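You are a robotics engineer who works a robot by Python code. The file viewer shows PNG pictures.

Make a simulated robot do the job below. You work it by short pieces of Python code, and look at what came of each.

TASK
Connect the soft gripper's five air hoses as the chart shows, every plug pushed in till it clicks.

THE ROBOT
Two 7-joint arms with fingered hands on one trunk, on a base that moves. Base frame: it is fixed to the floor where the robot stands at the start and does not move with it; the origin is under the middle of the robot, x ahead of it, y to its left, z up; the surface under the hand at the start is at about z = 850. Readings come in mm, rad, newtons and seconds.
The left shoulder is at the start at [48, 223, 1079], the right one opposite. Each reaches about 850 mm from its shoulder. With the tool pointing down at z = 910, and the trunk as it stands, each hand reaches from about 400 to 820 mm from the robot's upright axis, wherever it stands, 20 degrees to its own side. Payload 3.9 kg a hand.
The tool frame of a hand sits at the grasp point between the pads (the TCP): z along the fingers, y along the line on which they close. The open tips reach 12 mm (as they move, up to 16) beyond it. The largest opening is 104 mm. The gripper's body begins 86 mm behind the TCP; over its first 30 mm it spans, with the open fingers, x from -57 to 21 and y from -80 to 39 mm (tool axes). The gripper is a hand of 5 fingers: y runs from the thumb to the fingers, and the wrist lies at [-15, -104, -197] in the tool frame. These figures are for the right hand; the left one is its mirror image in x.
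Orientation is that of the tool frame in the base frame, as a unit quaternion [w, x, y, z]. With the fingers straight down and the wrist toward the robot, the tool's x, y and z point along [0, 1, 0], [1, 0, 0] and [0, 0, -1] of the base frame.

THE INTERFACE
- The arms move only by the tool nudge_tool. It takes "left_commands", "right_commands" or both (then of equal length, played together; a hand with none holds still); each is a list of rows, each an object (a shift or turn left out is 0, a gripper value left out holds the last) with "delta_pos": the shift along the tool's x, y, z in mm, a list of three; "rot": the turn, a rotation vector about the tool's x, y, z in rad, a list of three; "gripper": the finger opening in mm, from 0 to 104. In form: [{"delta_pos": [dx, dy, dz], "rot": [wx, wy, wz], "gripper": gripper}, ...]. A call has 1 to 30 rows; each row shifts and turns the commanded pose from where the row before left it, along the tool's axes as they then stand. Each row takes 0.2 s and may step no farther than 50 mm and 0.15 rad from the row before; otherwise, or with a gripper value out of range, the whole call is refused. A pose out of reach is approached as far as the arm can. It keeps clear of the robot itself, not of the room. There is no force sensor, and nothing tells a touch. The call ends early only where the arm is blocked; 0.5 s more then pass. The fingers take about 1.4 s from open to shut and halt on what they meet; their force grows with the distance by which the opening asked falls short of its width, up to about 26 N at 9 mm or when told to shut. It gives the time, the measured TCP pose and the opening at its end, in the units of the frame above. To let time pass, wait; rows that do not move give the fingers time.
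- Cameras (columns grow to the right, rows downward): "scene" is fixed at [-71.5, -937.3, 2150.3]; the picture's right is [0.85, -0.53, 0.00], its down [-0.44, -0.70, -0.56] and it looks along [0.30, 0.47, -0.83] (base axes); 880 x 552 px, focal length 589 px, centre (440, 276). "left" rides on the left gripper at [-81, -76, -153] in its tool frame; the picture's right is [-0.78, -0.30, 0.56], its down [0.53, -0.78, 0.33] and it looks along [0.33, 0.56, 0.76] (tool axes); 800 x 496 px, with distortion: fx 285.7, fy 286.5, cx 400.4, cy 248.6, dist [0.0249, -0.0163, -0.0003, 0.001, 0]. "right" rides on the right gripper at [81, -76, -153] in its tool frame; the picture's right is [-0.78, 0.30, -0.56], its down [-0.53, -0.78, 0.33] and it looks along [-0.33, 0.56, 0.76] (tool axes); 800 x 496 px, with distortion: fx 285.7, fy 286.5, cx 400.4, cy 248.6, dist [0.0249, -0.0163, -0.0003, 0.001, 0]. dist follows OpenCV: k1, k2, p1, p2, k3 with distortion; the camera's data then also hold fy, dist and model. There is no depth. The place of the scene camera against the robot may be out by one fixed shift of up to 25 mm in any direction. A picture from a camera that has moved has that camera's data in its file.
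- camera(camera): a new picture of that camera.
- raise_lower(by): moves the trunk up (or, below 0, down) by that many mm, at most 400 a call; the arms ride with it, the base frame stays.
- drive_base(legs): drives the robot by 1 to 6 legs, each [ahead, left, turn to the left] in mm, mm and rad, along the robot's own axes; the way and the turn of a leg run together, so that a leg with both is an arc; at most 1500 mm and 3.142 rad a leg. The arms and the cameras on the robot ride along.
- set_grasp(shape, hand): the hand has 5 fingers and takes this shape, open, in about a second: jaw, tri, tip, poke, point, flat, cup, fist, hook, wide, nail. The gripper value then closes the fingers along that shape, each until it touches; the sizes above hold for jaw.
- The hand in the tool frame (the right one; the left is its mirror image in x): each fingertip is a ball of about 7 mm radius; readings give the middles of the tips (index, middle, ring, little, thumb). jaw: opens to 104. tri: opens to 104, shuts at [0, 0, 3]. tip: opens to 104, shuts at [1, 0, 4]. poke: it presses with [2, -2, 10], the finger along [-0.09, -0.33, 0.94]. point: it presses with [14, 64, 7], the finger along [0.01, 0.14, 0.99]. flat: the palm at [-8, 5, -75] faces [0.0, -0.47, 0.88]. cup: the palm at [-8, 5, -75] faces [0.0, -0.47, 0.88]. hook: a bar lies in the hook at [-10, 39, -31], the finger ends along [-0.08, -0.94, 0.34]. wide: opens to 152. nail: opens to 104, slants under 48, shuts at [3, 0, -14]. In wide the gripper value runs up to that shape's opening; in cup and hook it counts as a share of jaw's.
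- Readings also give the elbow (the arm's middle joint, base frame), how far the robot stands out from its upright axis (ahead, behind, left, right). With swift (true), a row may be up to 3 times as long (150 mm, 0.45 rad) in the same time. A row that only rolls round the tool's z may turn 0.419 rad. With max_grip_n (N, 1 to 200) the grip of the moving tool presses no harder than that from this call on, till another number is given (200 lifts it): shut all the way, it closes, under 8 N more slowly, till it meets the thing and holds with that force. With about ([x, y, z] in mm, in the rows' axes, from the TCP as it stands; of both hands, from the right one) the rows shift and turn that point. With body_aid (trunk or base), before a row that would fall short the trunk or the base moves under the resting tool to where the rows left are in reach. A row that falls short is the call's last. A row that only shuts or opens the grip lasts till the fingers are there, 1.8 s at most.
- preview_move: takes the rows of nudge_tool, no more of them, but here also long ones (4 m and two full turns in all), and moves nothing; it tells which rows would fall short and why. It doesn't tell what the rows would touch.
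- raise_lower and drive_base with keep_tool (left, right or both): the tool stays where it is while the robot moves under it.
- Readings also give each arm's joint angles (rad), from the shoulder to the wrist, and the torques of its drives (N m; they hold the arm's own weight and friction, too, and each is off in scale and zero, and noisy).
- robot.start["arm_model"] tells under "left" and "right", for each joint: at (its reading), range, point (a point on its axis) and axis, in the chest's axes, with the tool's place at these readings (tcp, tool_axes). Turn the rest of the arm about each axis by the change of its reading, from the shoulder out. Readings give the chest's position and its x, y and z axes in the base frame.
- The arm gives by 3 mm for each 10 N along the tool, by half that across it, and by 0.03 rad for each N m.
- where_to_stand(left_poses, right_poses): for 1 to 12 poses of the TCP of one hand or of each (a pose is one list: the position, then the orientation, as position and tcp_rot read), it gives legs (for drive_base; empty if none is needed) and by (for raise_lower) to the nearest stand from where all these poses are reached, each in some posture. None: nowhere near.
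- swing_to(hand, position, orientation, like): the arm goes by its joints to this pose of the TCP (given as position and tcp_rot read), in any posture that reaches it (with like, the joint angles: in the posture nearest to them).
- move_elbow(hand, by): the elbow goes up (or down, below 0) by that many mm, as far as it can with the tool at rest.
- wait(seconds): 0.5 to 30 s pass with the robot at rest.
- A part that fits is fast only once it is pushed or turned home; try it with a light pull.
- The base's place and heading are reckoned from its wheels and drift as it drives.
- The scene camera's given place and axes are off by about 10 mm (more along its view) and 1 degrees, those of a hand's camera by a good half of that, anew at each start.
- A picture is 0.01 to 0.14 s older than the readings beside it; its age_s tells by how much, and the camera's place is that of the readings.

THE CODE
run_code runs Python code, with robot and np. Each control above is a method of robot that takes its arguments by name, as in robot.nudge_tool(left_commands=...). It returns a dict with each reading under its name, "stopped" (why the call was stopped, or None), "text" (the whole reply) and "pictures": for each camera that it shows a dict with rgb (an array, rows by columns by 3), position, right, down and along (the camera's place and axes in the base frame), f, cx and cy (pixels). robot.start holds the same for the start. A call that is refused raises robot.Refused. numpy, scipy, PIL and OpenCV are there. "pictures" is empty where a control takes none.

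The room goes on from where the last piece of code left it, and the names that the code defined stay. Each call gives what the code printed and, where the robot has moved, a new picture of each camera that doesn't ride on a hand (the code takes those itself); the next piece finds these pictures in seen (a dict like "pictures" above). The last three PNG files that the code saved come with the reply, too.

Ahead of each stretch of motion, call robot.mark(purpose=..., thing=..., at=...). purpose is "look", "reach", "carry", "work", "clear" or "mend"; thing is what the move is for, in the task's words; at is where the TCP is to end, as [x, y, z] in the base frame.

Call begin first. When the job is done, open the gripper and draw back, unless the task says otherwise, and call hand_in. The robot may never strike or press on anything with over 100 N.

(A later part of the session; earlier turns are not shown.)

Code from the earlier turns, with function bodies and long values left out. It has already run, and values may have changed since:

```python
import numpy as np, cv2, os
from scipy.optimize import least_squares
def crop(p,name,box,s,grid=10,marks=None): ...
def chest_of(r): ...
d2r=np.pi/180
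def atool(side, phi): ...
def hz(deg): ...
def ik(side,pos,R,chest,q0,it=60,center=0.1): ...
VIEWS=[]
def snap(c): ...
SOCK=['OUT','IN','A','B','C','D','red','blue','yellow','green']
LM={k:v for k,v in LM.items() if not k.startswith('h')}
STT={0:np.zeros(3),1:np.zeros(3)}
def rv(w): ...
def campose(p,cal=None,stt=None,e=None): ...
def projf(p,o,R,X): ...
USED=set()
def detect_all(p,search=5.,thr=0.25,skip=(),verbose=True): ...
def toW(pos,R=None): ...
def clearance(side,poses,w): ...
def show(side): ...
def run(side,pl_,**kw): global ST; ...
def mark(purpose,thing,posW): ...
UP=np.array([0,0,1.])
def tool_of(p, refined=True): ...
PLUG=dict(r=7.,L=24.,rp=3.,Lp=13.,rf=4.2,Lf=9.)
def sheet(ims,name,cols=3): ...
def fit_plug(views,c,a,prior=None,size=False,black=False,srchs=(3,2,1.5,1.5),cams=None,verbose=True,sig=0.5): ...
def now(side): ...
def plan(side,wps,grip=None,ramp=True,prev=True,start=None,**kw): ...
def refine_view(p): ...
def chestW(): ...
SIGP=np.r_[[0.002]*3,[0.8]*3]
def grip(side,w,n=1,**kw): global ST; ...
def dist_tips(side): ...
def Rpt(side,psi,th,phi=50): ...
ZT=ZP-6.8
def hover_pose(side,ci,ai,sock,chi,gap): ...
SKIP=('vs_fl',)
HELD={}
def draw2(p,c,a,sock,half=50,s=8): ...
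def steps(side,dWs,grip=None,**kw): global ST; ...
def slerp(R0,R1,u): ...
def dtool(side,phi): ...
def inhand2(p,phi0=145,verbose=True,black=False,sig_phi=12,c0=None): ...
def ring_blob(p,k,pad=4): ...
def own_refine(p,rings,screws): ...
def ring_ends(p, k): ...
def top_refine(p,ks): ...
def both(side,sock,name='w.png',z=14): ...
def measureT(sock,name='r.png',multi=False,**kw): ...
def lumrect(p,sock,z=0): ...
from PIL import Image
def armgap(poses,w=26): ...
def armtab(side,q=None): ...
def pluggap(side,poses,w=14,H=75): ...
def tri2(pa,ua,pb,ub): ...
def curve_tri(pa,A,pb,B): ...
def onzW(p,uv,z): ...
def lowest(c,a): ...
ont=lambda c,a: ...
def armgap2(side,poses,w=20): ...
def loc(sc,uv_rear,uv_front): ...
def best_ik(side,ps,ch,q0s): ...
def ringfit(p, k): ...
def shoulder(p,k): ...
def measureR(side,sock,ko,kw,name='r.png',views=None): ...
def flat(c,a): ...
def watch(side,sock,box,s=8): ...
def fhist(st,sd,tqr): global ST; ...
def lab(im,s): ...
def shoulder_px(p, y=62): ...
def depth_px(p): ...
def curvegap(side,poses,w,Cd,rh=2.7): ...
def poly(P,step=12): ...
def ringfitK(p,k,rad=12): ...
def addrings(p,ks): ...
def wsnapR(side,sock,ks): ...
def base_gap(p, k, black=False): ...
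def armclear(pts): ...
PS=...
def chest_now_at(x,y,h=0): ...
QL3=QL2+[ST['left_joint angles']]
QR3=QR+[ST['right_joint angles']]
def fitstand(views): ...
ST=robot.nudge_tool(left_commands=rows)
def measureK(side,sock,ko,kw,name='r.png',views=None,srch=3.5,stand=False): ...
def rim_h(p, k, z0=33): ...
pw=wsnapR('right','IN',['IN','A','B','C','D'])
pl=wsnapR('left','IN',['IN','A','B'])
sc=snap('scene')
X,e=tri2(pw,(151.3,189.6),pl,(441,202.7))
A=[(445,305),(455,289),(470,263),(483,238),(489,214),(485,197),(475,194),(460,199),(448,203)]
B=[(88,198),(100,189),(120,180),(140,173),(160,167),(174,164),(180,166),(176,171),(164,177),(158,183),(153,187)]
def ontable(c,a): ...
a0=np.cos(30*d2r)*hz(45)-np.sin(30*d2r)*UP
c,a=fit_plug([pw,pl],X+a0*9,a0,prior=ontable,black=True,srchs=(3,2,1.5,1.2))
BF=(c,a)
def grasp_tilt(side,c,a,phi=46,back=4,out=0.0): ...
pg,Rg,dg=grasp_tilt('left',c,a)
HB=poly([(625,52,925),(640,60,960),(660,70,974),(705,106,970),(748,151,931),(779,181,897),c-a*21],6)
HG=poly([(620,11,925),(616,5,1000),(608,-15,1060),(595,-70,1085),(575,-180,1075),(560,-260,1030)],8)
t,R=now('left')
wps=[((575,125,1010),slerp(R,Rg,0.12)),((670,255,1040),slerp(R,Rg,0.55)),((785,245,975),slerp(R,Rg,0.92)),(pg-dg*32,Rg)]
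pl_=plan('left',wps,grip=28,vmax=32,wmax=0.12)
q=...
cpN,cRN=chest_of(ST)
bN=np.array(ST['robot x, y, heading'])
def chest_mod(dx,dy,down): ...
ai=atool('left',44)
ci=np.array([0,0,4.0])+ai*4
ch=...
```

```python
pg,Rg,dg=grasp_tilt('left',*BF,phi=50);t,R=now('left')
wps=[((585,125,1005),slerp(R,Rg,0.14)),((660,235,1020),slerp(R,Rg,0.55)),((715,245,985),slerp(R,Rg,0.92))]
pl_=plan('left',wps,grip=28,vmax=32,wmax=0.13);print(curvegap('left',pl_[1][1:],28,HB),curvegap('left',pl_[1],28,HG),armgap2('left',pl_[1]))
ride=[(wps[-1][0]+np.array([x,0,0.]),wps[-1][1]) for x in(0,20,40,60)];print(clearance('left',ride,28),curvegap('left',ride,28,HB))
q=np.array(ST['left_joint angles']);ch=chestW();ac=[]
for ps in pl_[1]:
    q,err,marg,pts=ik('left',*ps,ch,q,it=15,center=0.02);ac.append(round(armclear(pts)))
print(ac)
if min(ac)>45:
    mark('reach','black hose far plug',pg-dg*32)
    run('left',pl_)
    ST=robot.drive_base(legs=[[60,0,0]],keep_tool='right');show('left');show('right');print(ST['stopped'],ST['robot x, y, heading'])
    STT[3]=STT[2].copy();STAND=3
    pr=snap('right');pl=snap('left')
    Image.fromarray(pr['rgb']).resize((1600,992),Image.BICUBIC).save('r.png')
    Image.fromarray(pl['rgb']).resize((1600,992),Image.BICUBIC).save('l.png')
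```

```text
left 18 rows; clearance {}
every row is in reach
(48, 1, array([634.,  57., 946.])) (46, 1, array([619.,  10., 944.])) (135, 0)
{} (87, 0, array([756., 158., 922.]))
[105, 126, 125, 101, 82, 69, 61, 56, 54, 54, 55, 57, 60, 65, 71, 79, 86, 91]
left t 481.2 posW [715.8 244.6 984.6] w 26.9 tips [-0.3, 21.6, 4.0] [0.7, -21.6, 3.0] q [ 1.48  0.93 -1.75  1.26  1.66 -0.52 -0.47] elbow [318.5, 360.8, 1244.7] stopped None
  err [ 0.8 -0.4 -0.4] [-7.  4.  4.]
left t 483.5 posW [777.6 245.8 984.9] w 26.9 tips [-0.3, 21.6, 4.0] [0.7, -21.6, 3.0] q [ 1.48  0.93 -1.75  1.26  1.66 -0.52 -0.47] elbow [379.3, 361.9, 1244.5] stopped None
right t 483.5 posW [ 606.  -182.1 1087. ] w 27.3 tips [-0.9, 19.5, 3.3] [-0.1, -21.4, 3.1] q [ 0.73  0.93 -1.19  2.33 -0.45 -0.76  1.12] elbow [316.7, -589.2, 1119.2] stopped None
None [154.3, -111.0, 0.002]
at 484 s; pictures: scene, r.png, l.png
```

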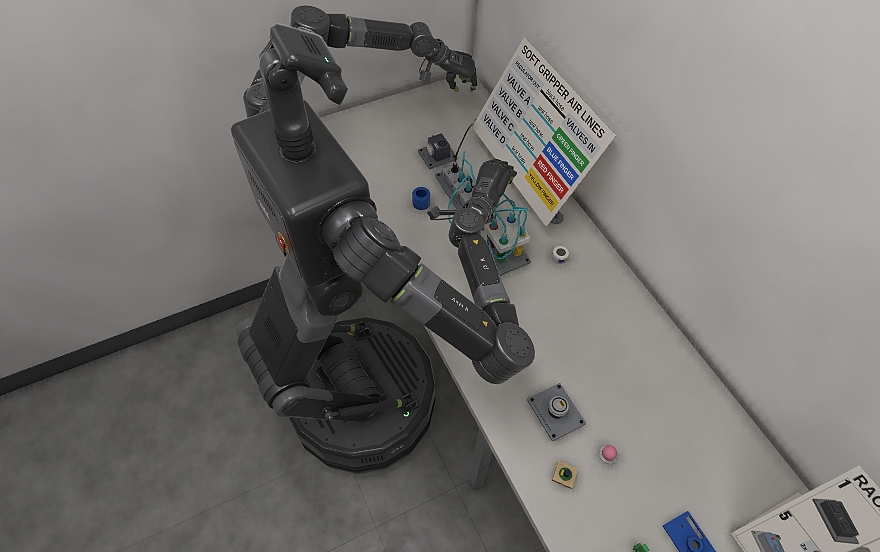

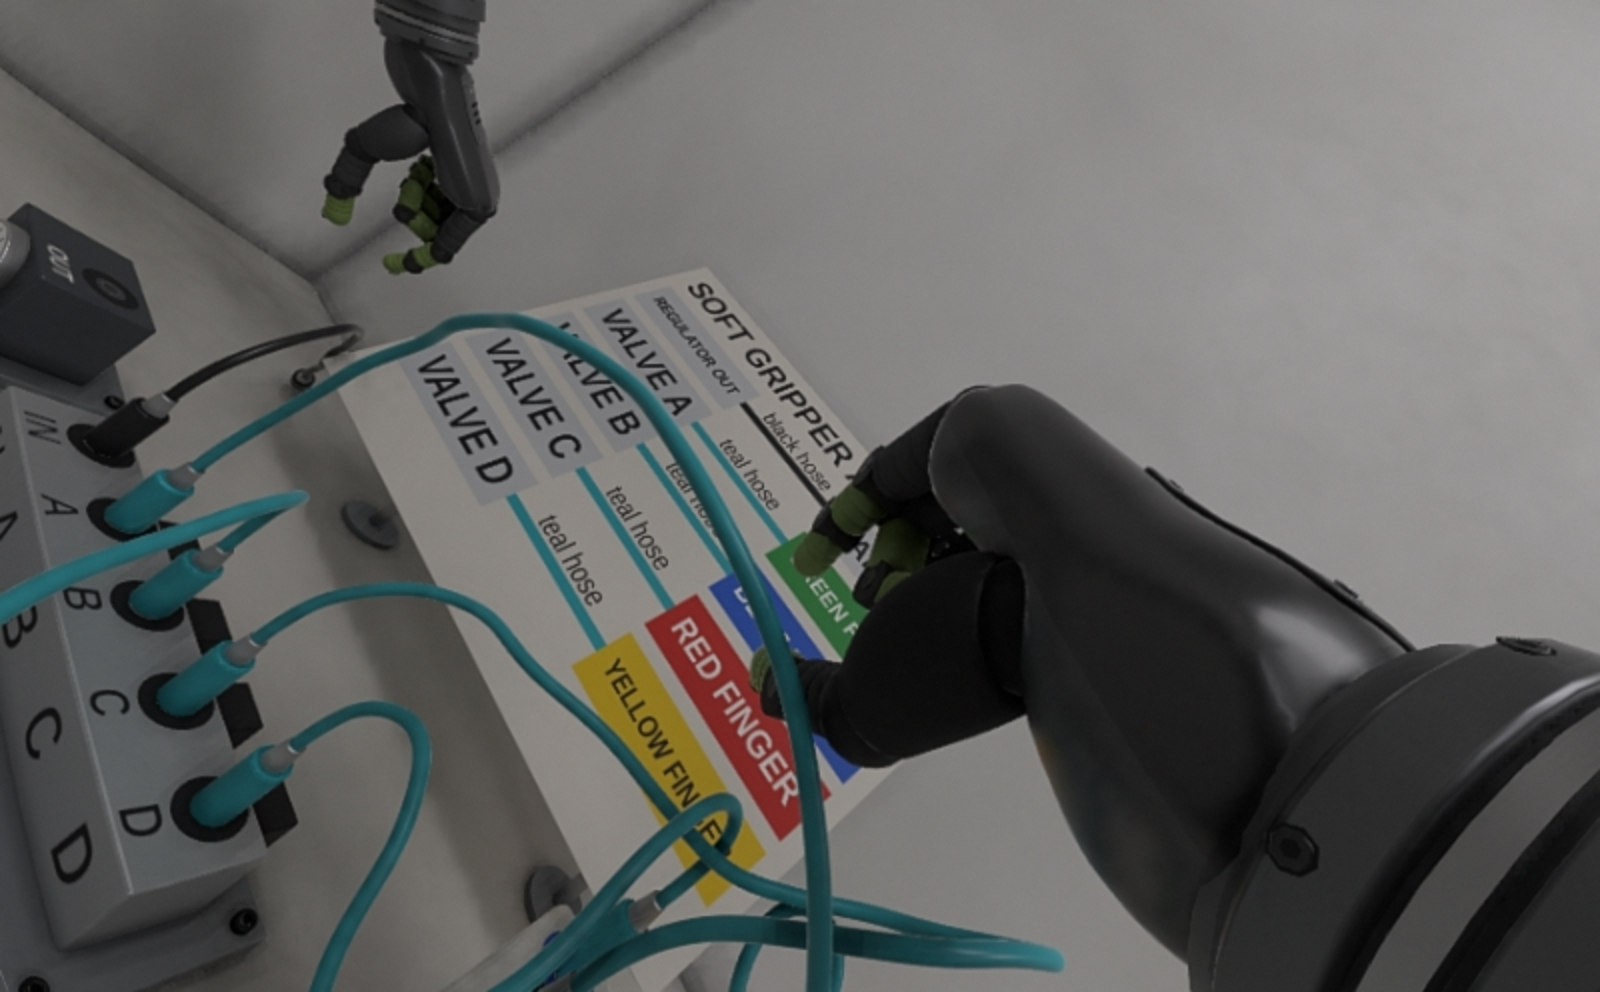

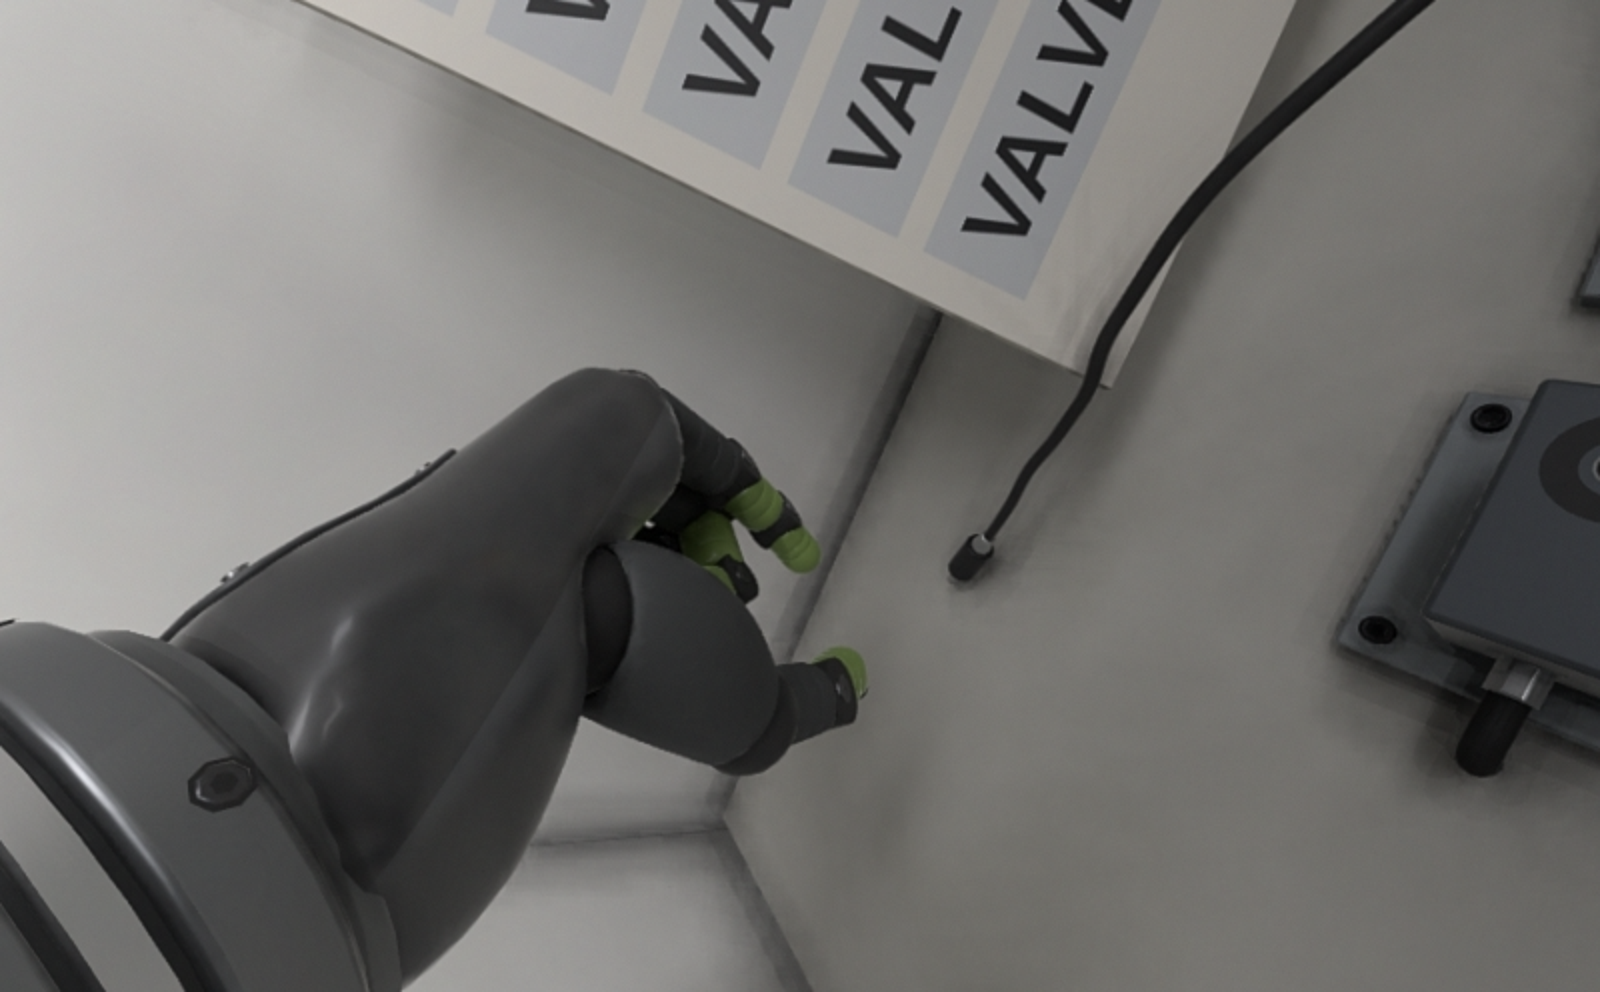

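```python
def fitstand(views,ref=None):
    views=[p for p in views if p['obs']];ref=STT[STAND-1] if ref is None else ref
    def f(x):
        r=list((x[:3]*[1,1,0.001]-ref)/[5,5,0.01])
        for i,p in enumerate(views):
            e=x[3+6*i:9+6*i];o,R=campose(p,stt=x[:3]*[1,1,0.001],e=e*SIGP);X=np.array([LM[k] for k in p['obs']]);uv=np.array(list(p['obs'].values()));sg=np.array([0.2 if k in SOCK else 0.4 for k in p['obs']])[:,None]
            r+=list(((projf(p,o,R,X)[0]-uv)/sg).ravel())+list(e)
        return np.array(r)
    s=least_squares(f,np.r_[STT[STAND]*[1,1,1000],np.zeros(6*len(views))],loss='soft_l1',f_scale=2);STT[STAND]=s.x[:3]*[1,1,0.001]
    for i,p in enumerate(views): p['e']=s.x[3+6*i:9+6*i]*SIGP
    print('stand',STT[STAND].round(4),'sd',np.sqrt(np.diag(np.linalg.inv(s.jac.T@s.jac)))[:3].round(1),'rms',np.sqrt((s.fun**2).mean()).round(2))
for p in(pr,pl): detect_all(p,7,skip=SKIP+('IN',),verbose=False);print(p['obs'],{k:projf(p,*campose(p),LM[k])[0].round(1) for k in p['obs']})
fitstand([pr,pl]);addrings(pr,list('ABCD'));fitstand([pr,pl]);refine_view(pl)
v376=VIEWS[376]
c,a=fit_plug([pr,pl,v376],*BF,prior=ontable,black=True,srchs=(5,3,2,1.5,1.2));print('pitch',np.degrees(np.arcsin(-a[2])),ontable(c,a))
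sheet([draw2(pr,c,a,c,half=25,s=12),draw2(pl,c,a,c,half=25,s=12),draw2(v376,c,a,c,half=25,s=12)],'w.png')
```

```text
{'OUT': array([ 55.005, 144.083]), 'vs_fr': array([120.988, 460.477])} {'OUT': array([[ 54.7, 143.9]]), 'vs_fr': array([[121.3, 461.3]])}
{'rs_fr': array([744.816, 208.912])} {'rs_fr': array([[745.9, 208.2]])}
stand [-3.261  7.818  0.01 ] sd [0.9 0.8 2.5] rms 0.11
  view 378 n 6 res [0.5 0.9 1.  0.2 0.1 0.1] e [-0.2  0.5  0.3] [ 0.06 -0.28 -0.31]
stand [-3.577  8.014  0.009] sd [0.8 0.7 2.1] rms 0.24
  view 379 n 1 res [0.] e [-0.  -0.3  0. ] [-0.1   0.01  0.12]
plug [817.42 216.26 865.1 ] [ 0.642  0.553 -0.531] az 40.8 n [53, 37, 36] rms 0.59 sd [0.31 0.27 0.28 0.16 0.2 ] 
pitch 32.097428290345 [np.float64(1.0364136956375205)]
at 484 s; pictures: w.png
```

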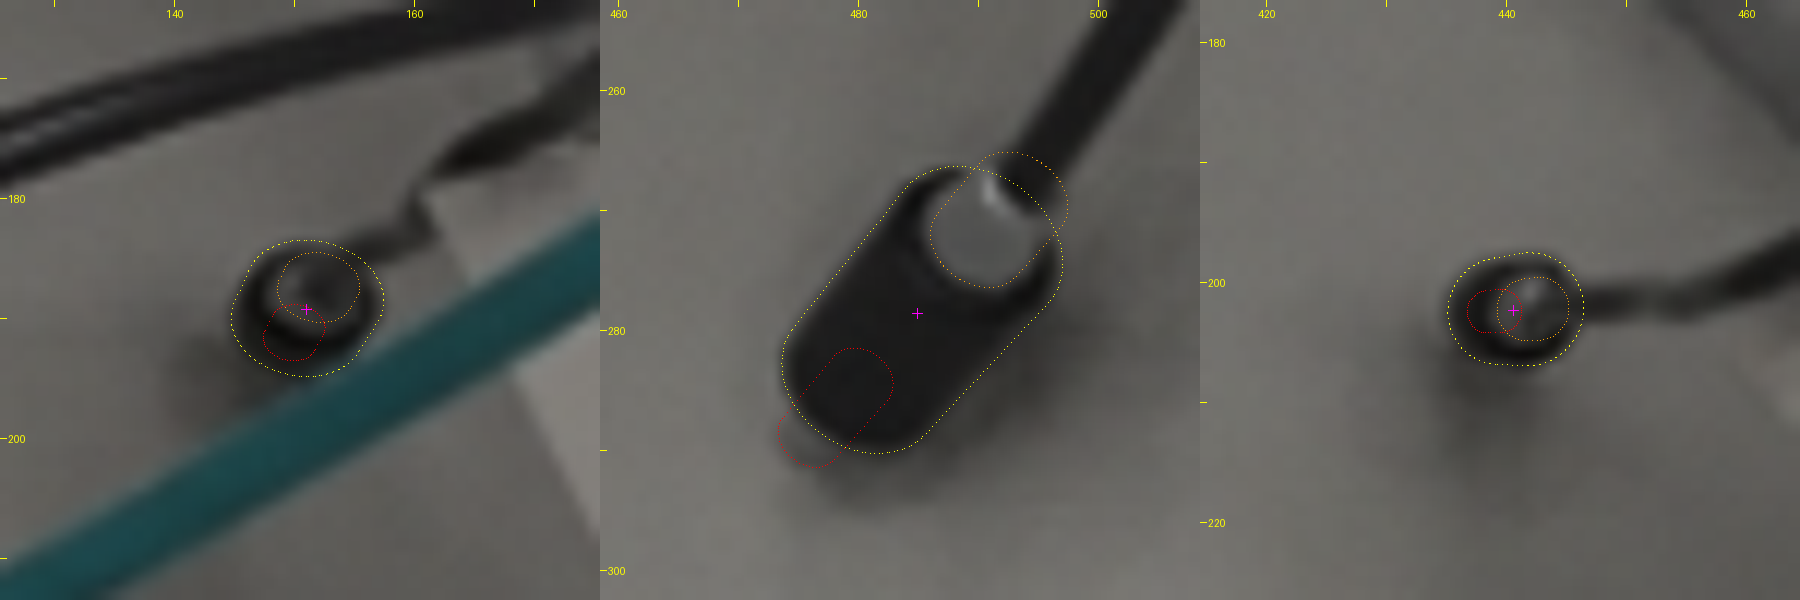

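```python
BF=(c,a);vL1=pl
pg,Rg,dg=grasp_tilt('left',*BF,phi=50);t,R=now('left')
wps=[((808,228,935),slerp(R,Rg,0.8)),(pg-dg*18,Rg)]
pl_=plan('left',wps,grip=26,vmax=25,wmax=0.1);print(curvegap('left',pl_[1],26,HB[:-4]),clearance('left',[(pg,Rg)],24))
mark('reach','black hose far plug',pg)
run('left',pl_)
pl=snap('left');pr=snap('right')
detect_all(pl,4,skip=SKIP+('IN',),verbose=False);refine_view(pl)
c0_,a0_=BF
c,a=fit_plug([pl],c0_,a0_,prior=lambda c,a:list((a-a0_)/0.02)+[(c-c0_)@a0_/1.5],srchs=(5,4,3,2,1.5),black=True)
t,R=tool_of(pl);T=np.array(ST['left_fingertips']);m=t+R@T[[0,4]].mean(0);dd=R@dtool('left',50)
print('from tips along,y,out',((c-m)@np.c_[a,R[:,1],dd]).round(1),'in tool',((c-t)@R).round(1),(a@R).round(2),'tips',T[[0,4]].mean(0))
uvr=projf(pr,*campose(VIEWS[378]),t+T[[0,4]]@R.T)[0]
sheet([draw2(pl,c,a,c),crop(pr,None,(110,140,200,220),10,marks=uvr)],'l.png')
```

```text
left 6 rows; clearance {'table': (26.1, 5, 1), 'chart': (33.7, 3, 4)}
every row is in reach
(40, 3, array([784., 185., 893.])) {'table': (10.8, 0, 1), 'chart': (33.3, 0, 19)}
left t 485.1 posW [819.6 219.2 888.5] w 25.7 tips [0.2, 19.5, 3.3] [-0.4, -21.3, 2.7] q [ 1.23  0.6  -1.54  0.73  1.9  -0.61 -1.08] elbow [434.3, 279.5, 1177.1] stopped None
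  err [-1.8 -0.   2.2] [-2. -3. -3.]
plug [820.77 215.29 860.46] [ 0.63   0.566 -0.532] az 42.0 n [40] rms 0.67 sd [1.35 0.25 1.41 0.27 0.29] 
from tips along,y,out [11.6  2.2 21.1] in tool [-8.8  1.3 25.5] [ 0.64 -0.02  0.77] tips [-0.1 -0.9  3. ]
at 485 s; pictures: scene, l.png
```

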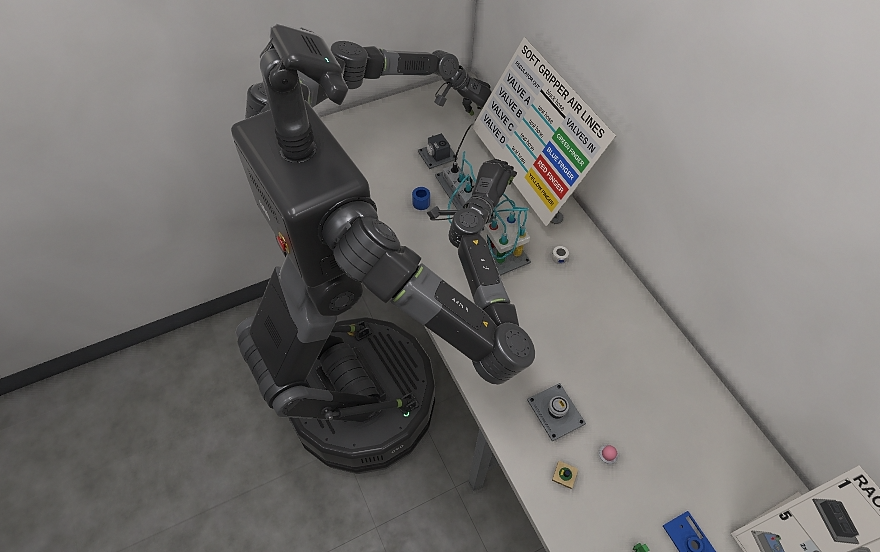

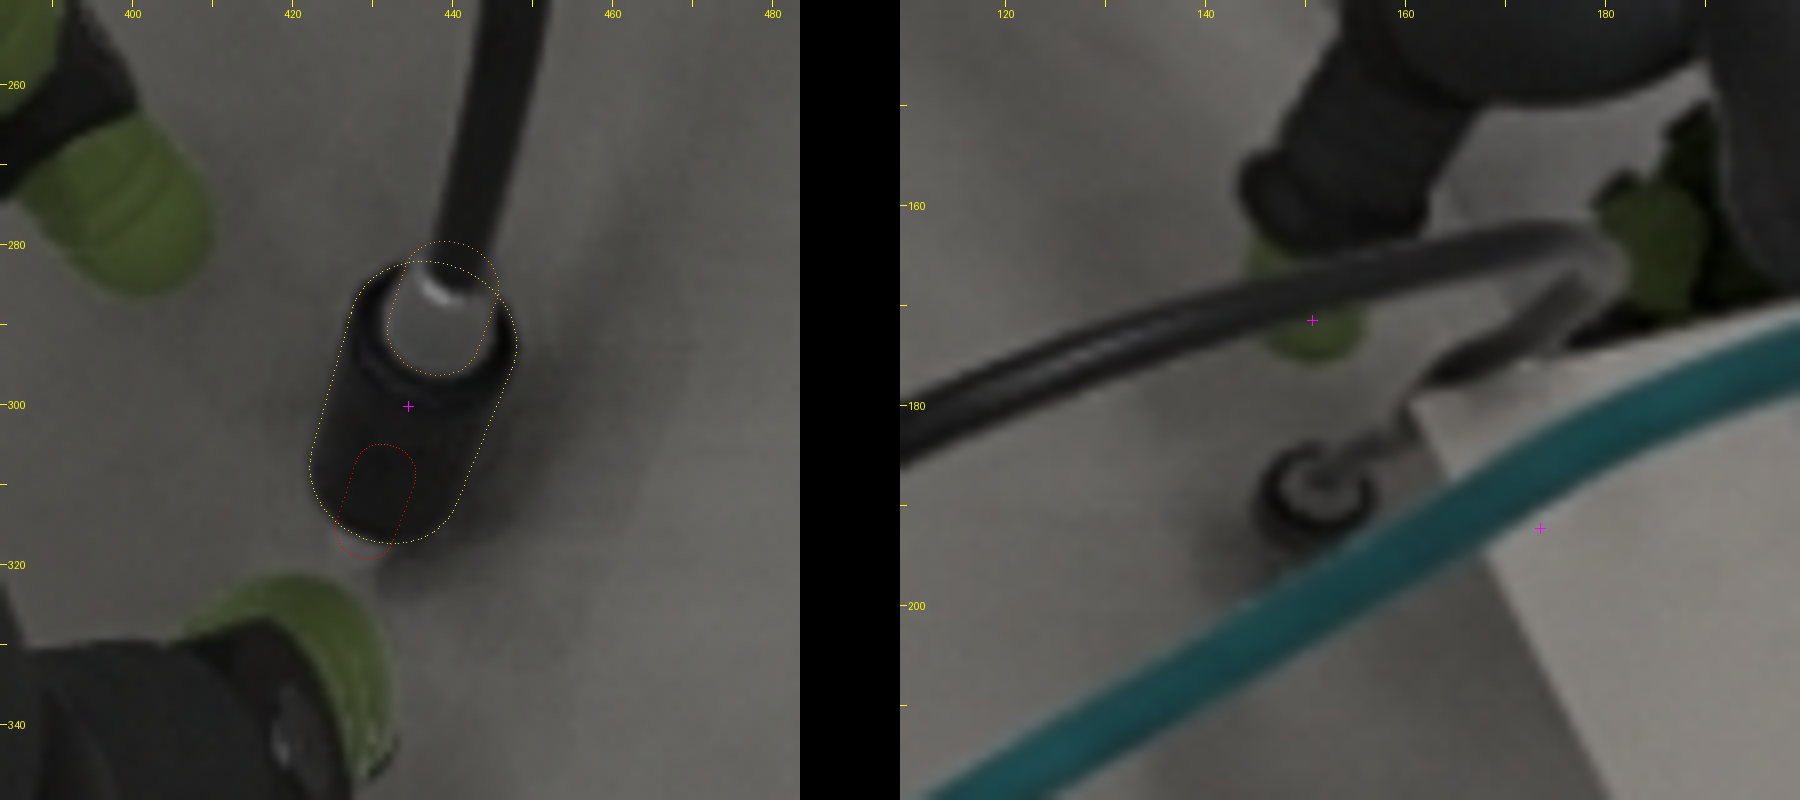

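```python
t,R=now('left');d_=R@atool('left',50)*4.5+R@dtool('left',50)*19.8-R[:,1]*0.2;print(d_.round(1))
steps('left',[d_*0.3,d_*0.3,d_*0.25,d_*0.15],grip=24)
pl=snap('left');pr=snap('right')
refs=[p for p in VIEWS if p['cam']=='left' and p.get('state') and round(p['state']['t'],1) in(426.1,458.1)]
sheet([crop(p,None,(375,265,445,335),9) for p in refs+[pl]],'l.png');print([p['state']['left_fingertips'][0] for p in refs+[pl]])
crop(pr,'r.png',(110,140,200,220),10)
```

```text
[ -5.2  -4.3 -19.2]
left t 486.4 posW [814.3 215.  866.5] w 24.3 tips [-0.2, 19.1, 3.8] [-0.5, -19.8, 3.5] q [ 1.19  0.58 -1.53  0.72  1.9  -0.58 -1.1 ] elbow [433.0, 274.0, 1164.7] stopped None
  asked [ -5.2  -4.3 -19.2] moved [ -4.7   -3.49 -20.4 ] turn [0. 0. 2.] tq [17.51, 2.81, 4.17, 0.31, 0.14, 0.88, 0.04]
[[-0.5, 18.3, 3.4], [-0.9, 17.4, 3.7], [-0.2, 19.1, 3.8]]
at 486 s; pictures: scene, l.png, r.png
```

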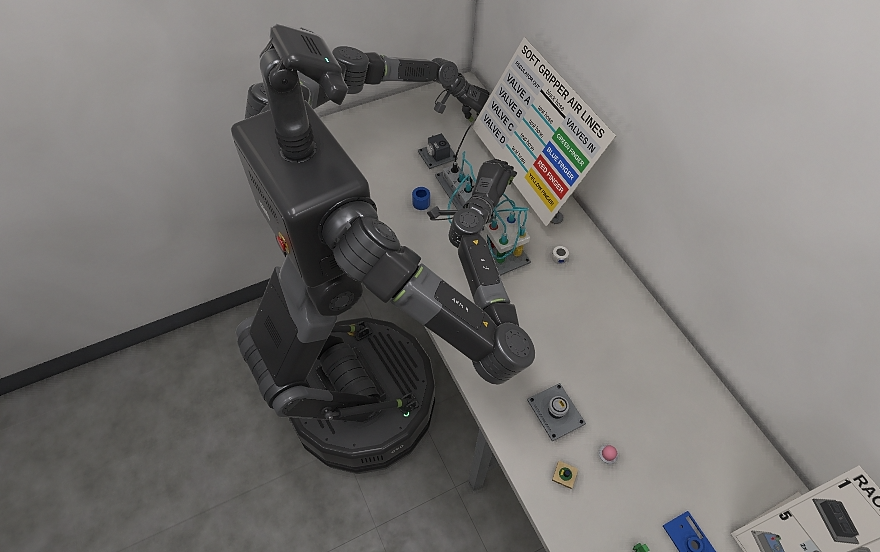

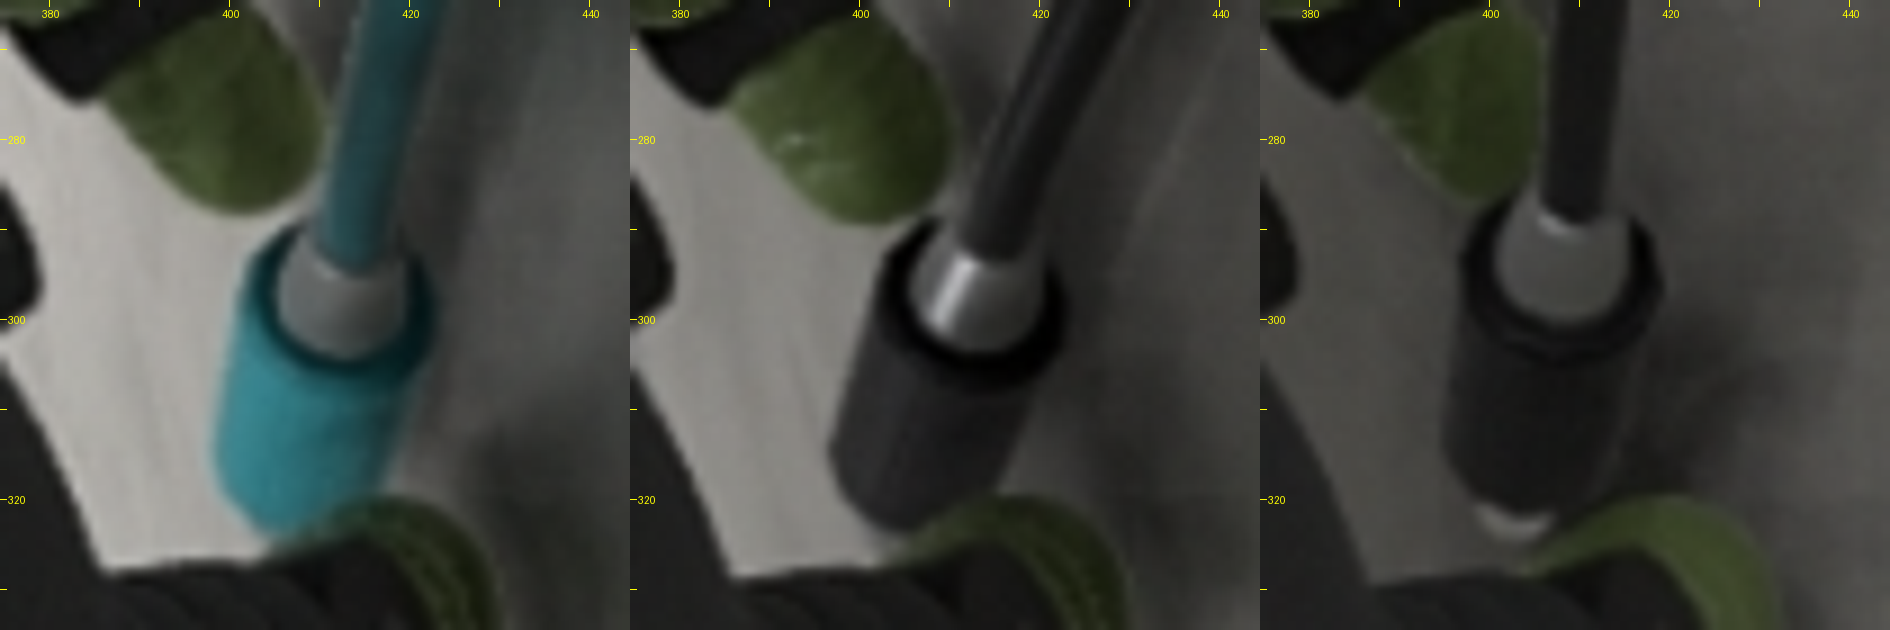

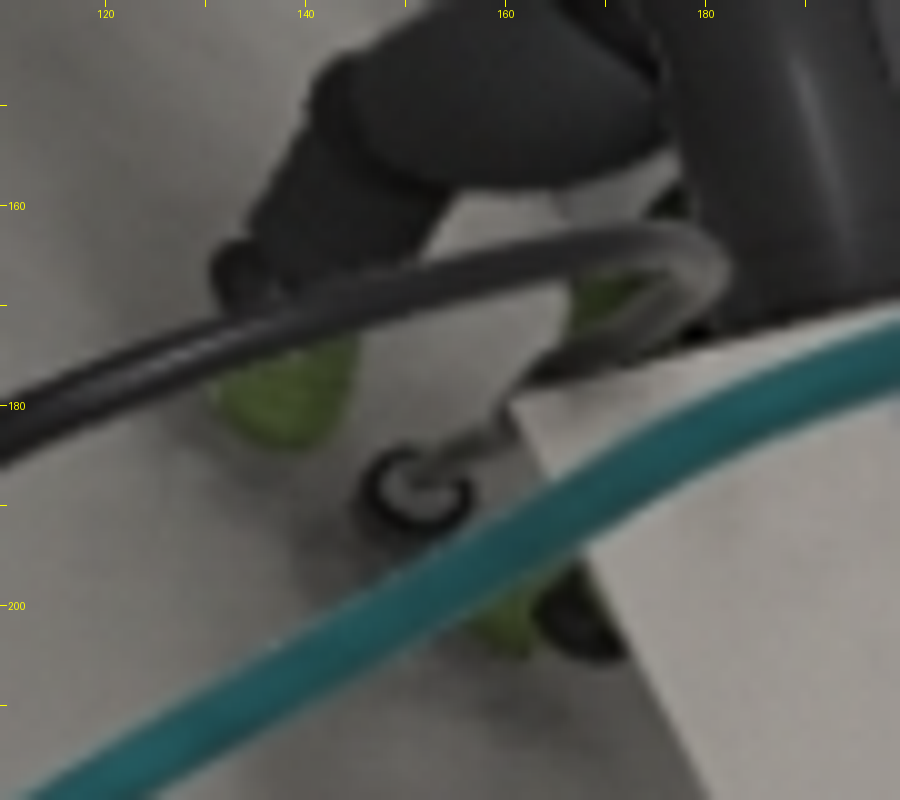

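```python
t,R=now('left');d_=-(R@dtool('left',50))*1.5+R[:,1]*1.3
steps('left',[d_])
grip('left',0,n=5,max_grip_n=6);D=dist_tips('left');print('D',D)
pl=snap('left');pr=snap('right')
refs=[p for p in VIEWS if p['cam']=='left' and p.get('state') and round(p['state']['t'],1) in(428.8,460.8)]
sheet([crop(p,None,(375,265,445,335),9) for p in refs[:2]+[pl]],'l.png')
```

```text
left t 487.0 posW [817.6 214.8 869.7] w 24.3 tips [-0.2, 19.1, 3.8] [-0.5, -19.8, 3.5] q [ 1.2   0.58 -1.52  0.7   1.9  -0.59 -1.11] elbow [432.5, 270.8, 1165.9] stopped None
  asked [ 1.4 -0.5  1.3] moved [3.23 0.22 0.69] turn [-2. -0. -1.] tq [18.4, 2.1, 4.05, 0.13, 0.13, 0.76, 0.07]
left t 488.9 posW [817.5 214.6 869.6] w 8.5 tips [-0.9, 8.6, 3.9] [0.6, -14.9, 3.3] q [ 1.2   0.58 -1.52  0.7   1.9  -0.59 -1.11] elbow [432.5, 270.8, 1165.9] stopped None
D 23.6
at 489 s; pictures: scene, l.png
```

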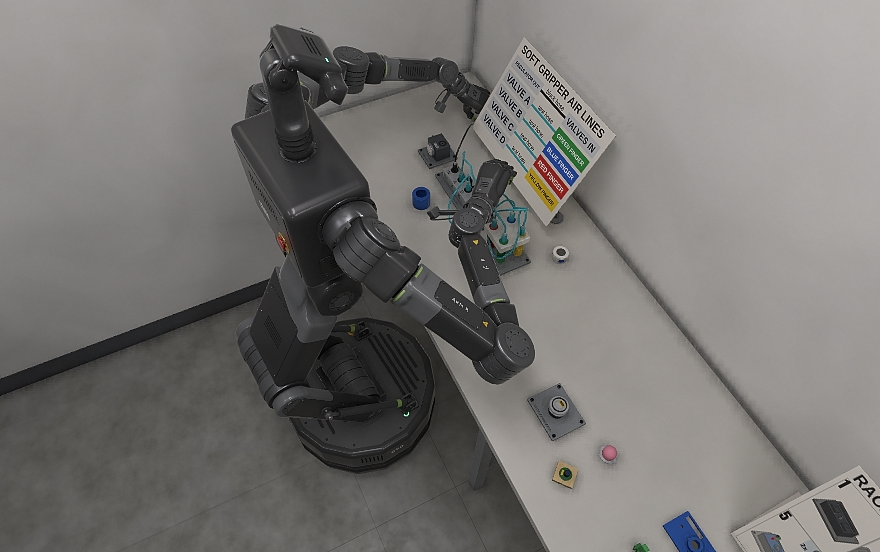

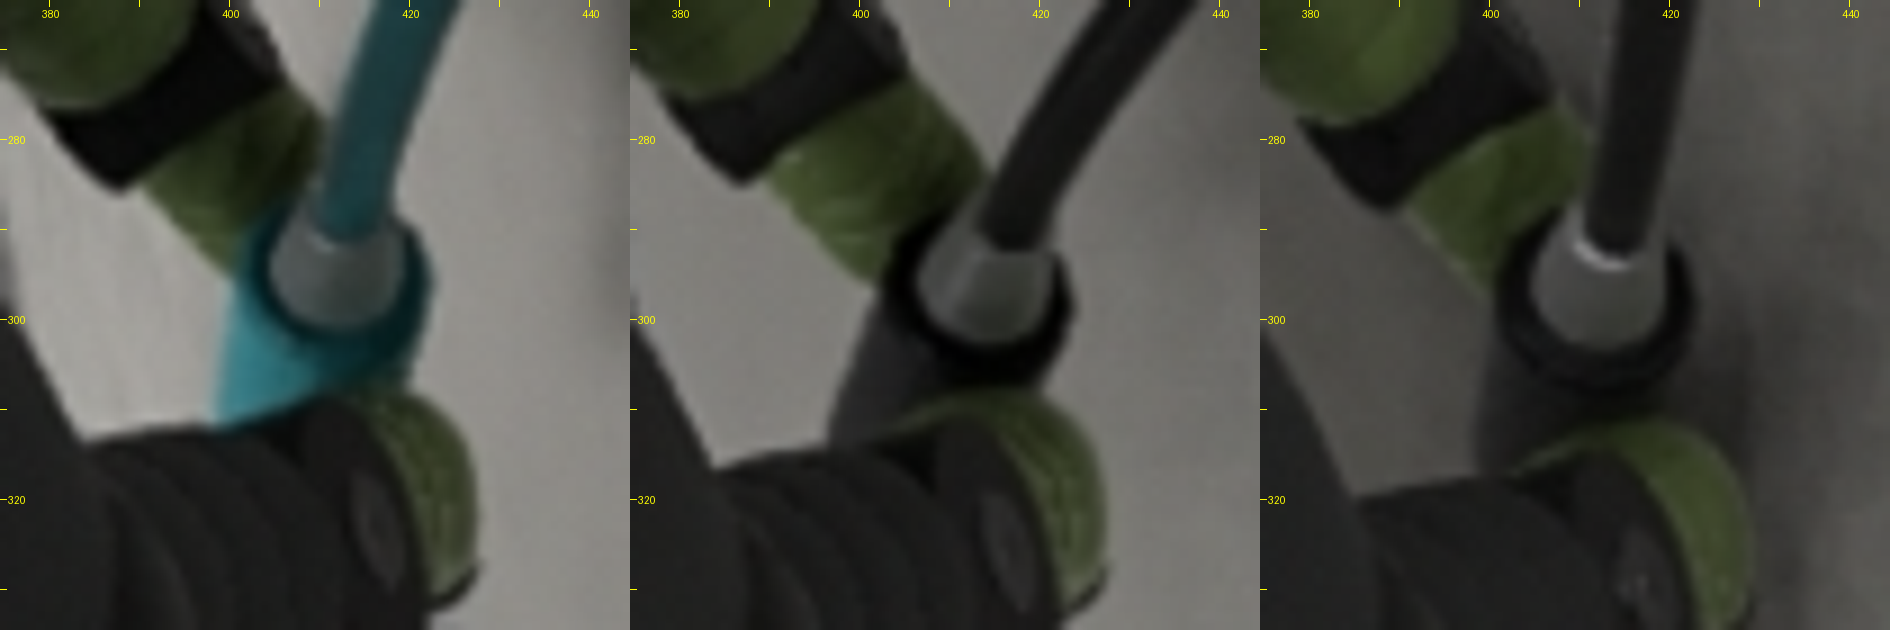

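```python
import inspect, time
from PIL import Image
pl=snap('left');pr=snap('right');ps=snap('scene')
Image.fromarray(pl['rgb']).resize((1600,992),Image.LANCZOS).save('l.png')
Image.fromarray(pr['rgb']).resize((1600,992),Image.LANCZOS).save('r.png')
Image.fromarray(ps['rgb']).resize((1760,1104),Image.LANCZOS).save('s.png')
print(PLUG,HELD.keys(),USED)
```

```text
{'r': 6.9, 'L': 25.2, 'rp': 2.8, 'Lp': 12.5, 'rf': 3.8, 'Lf': 8.2} dict_keys(['c', 'a', 'w', 'views', 'tool']) {'blue', 'yellow', 'A', 'C', 'D', 'red', 'IN', 'green', 'B'}
at 489 s; pictures: l.png, r.png, s.png
```

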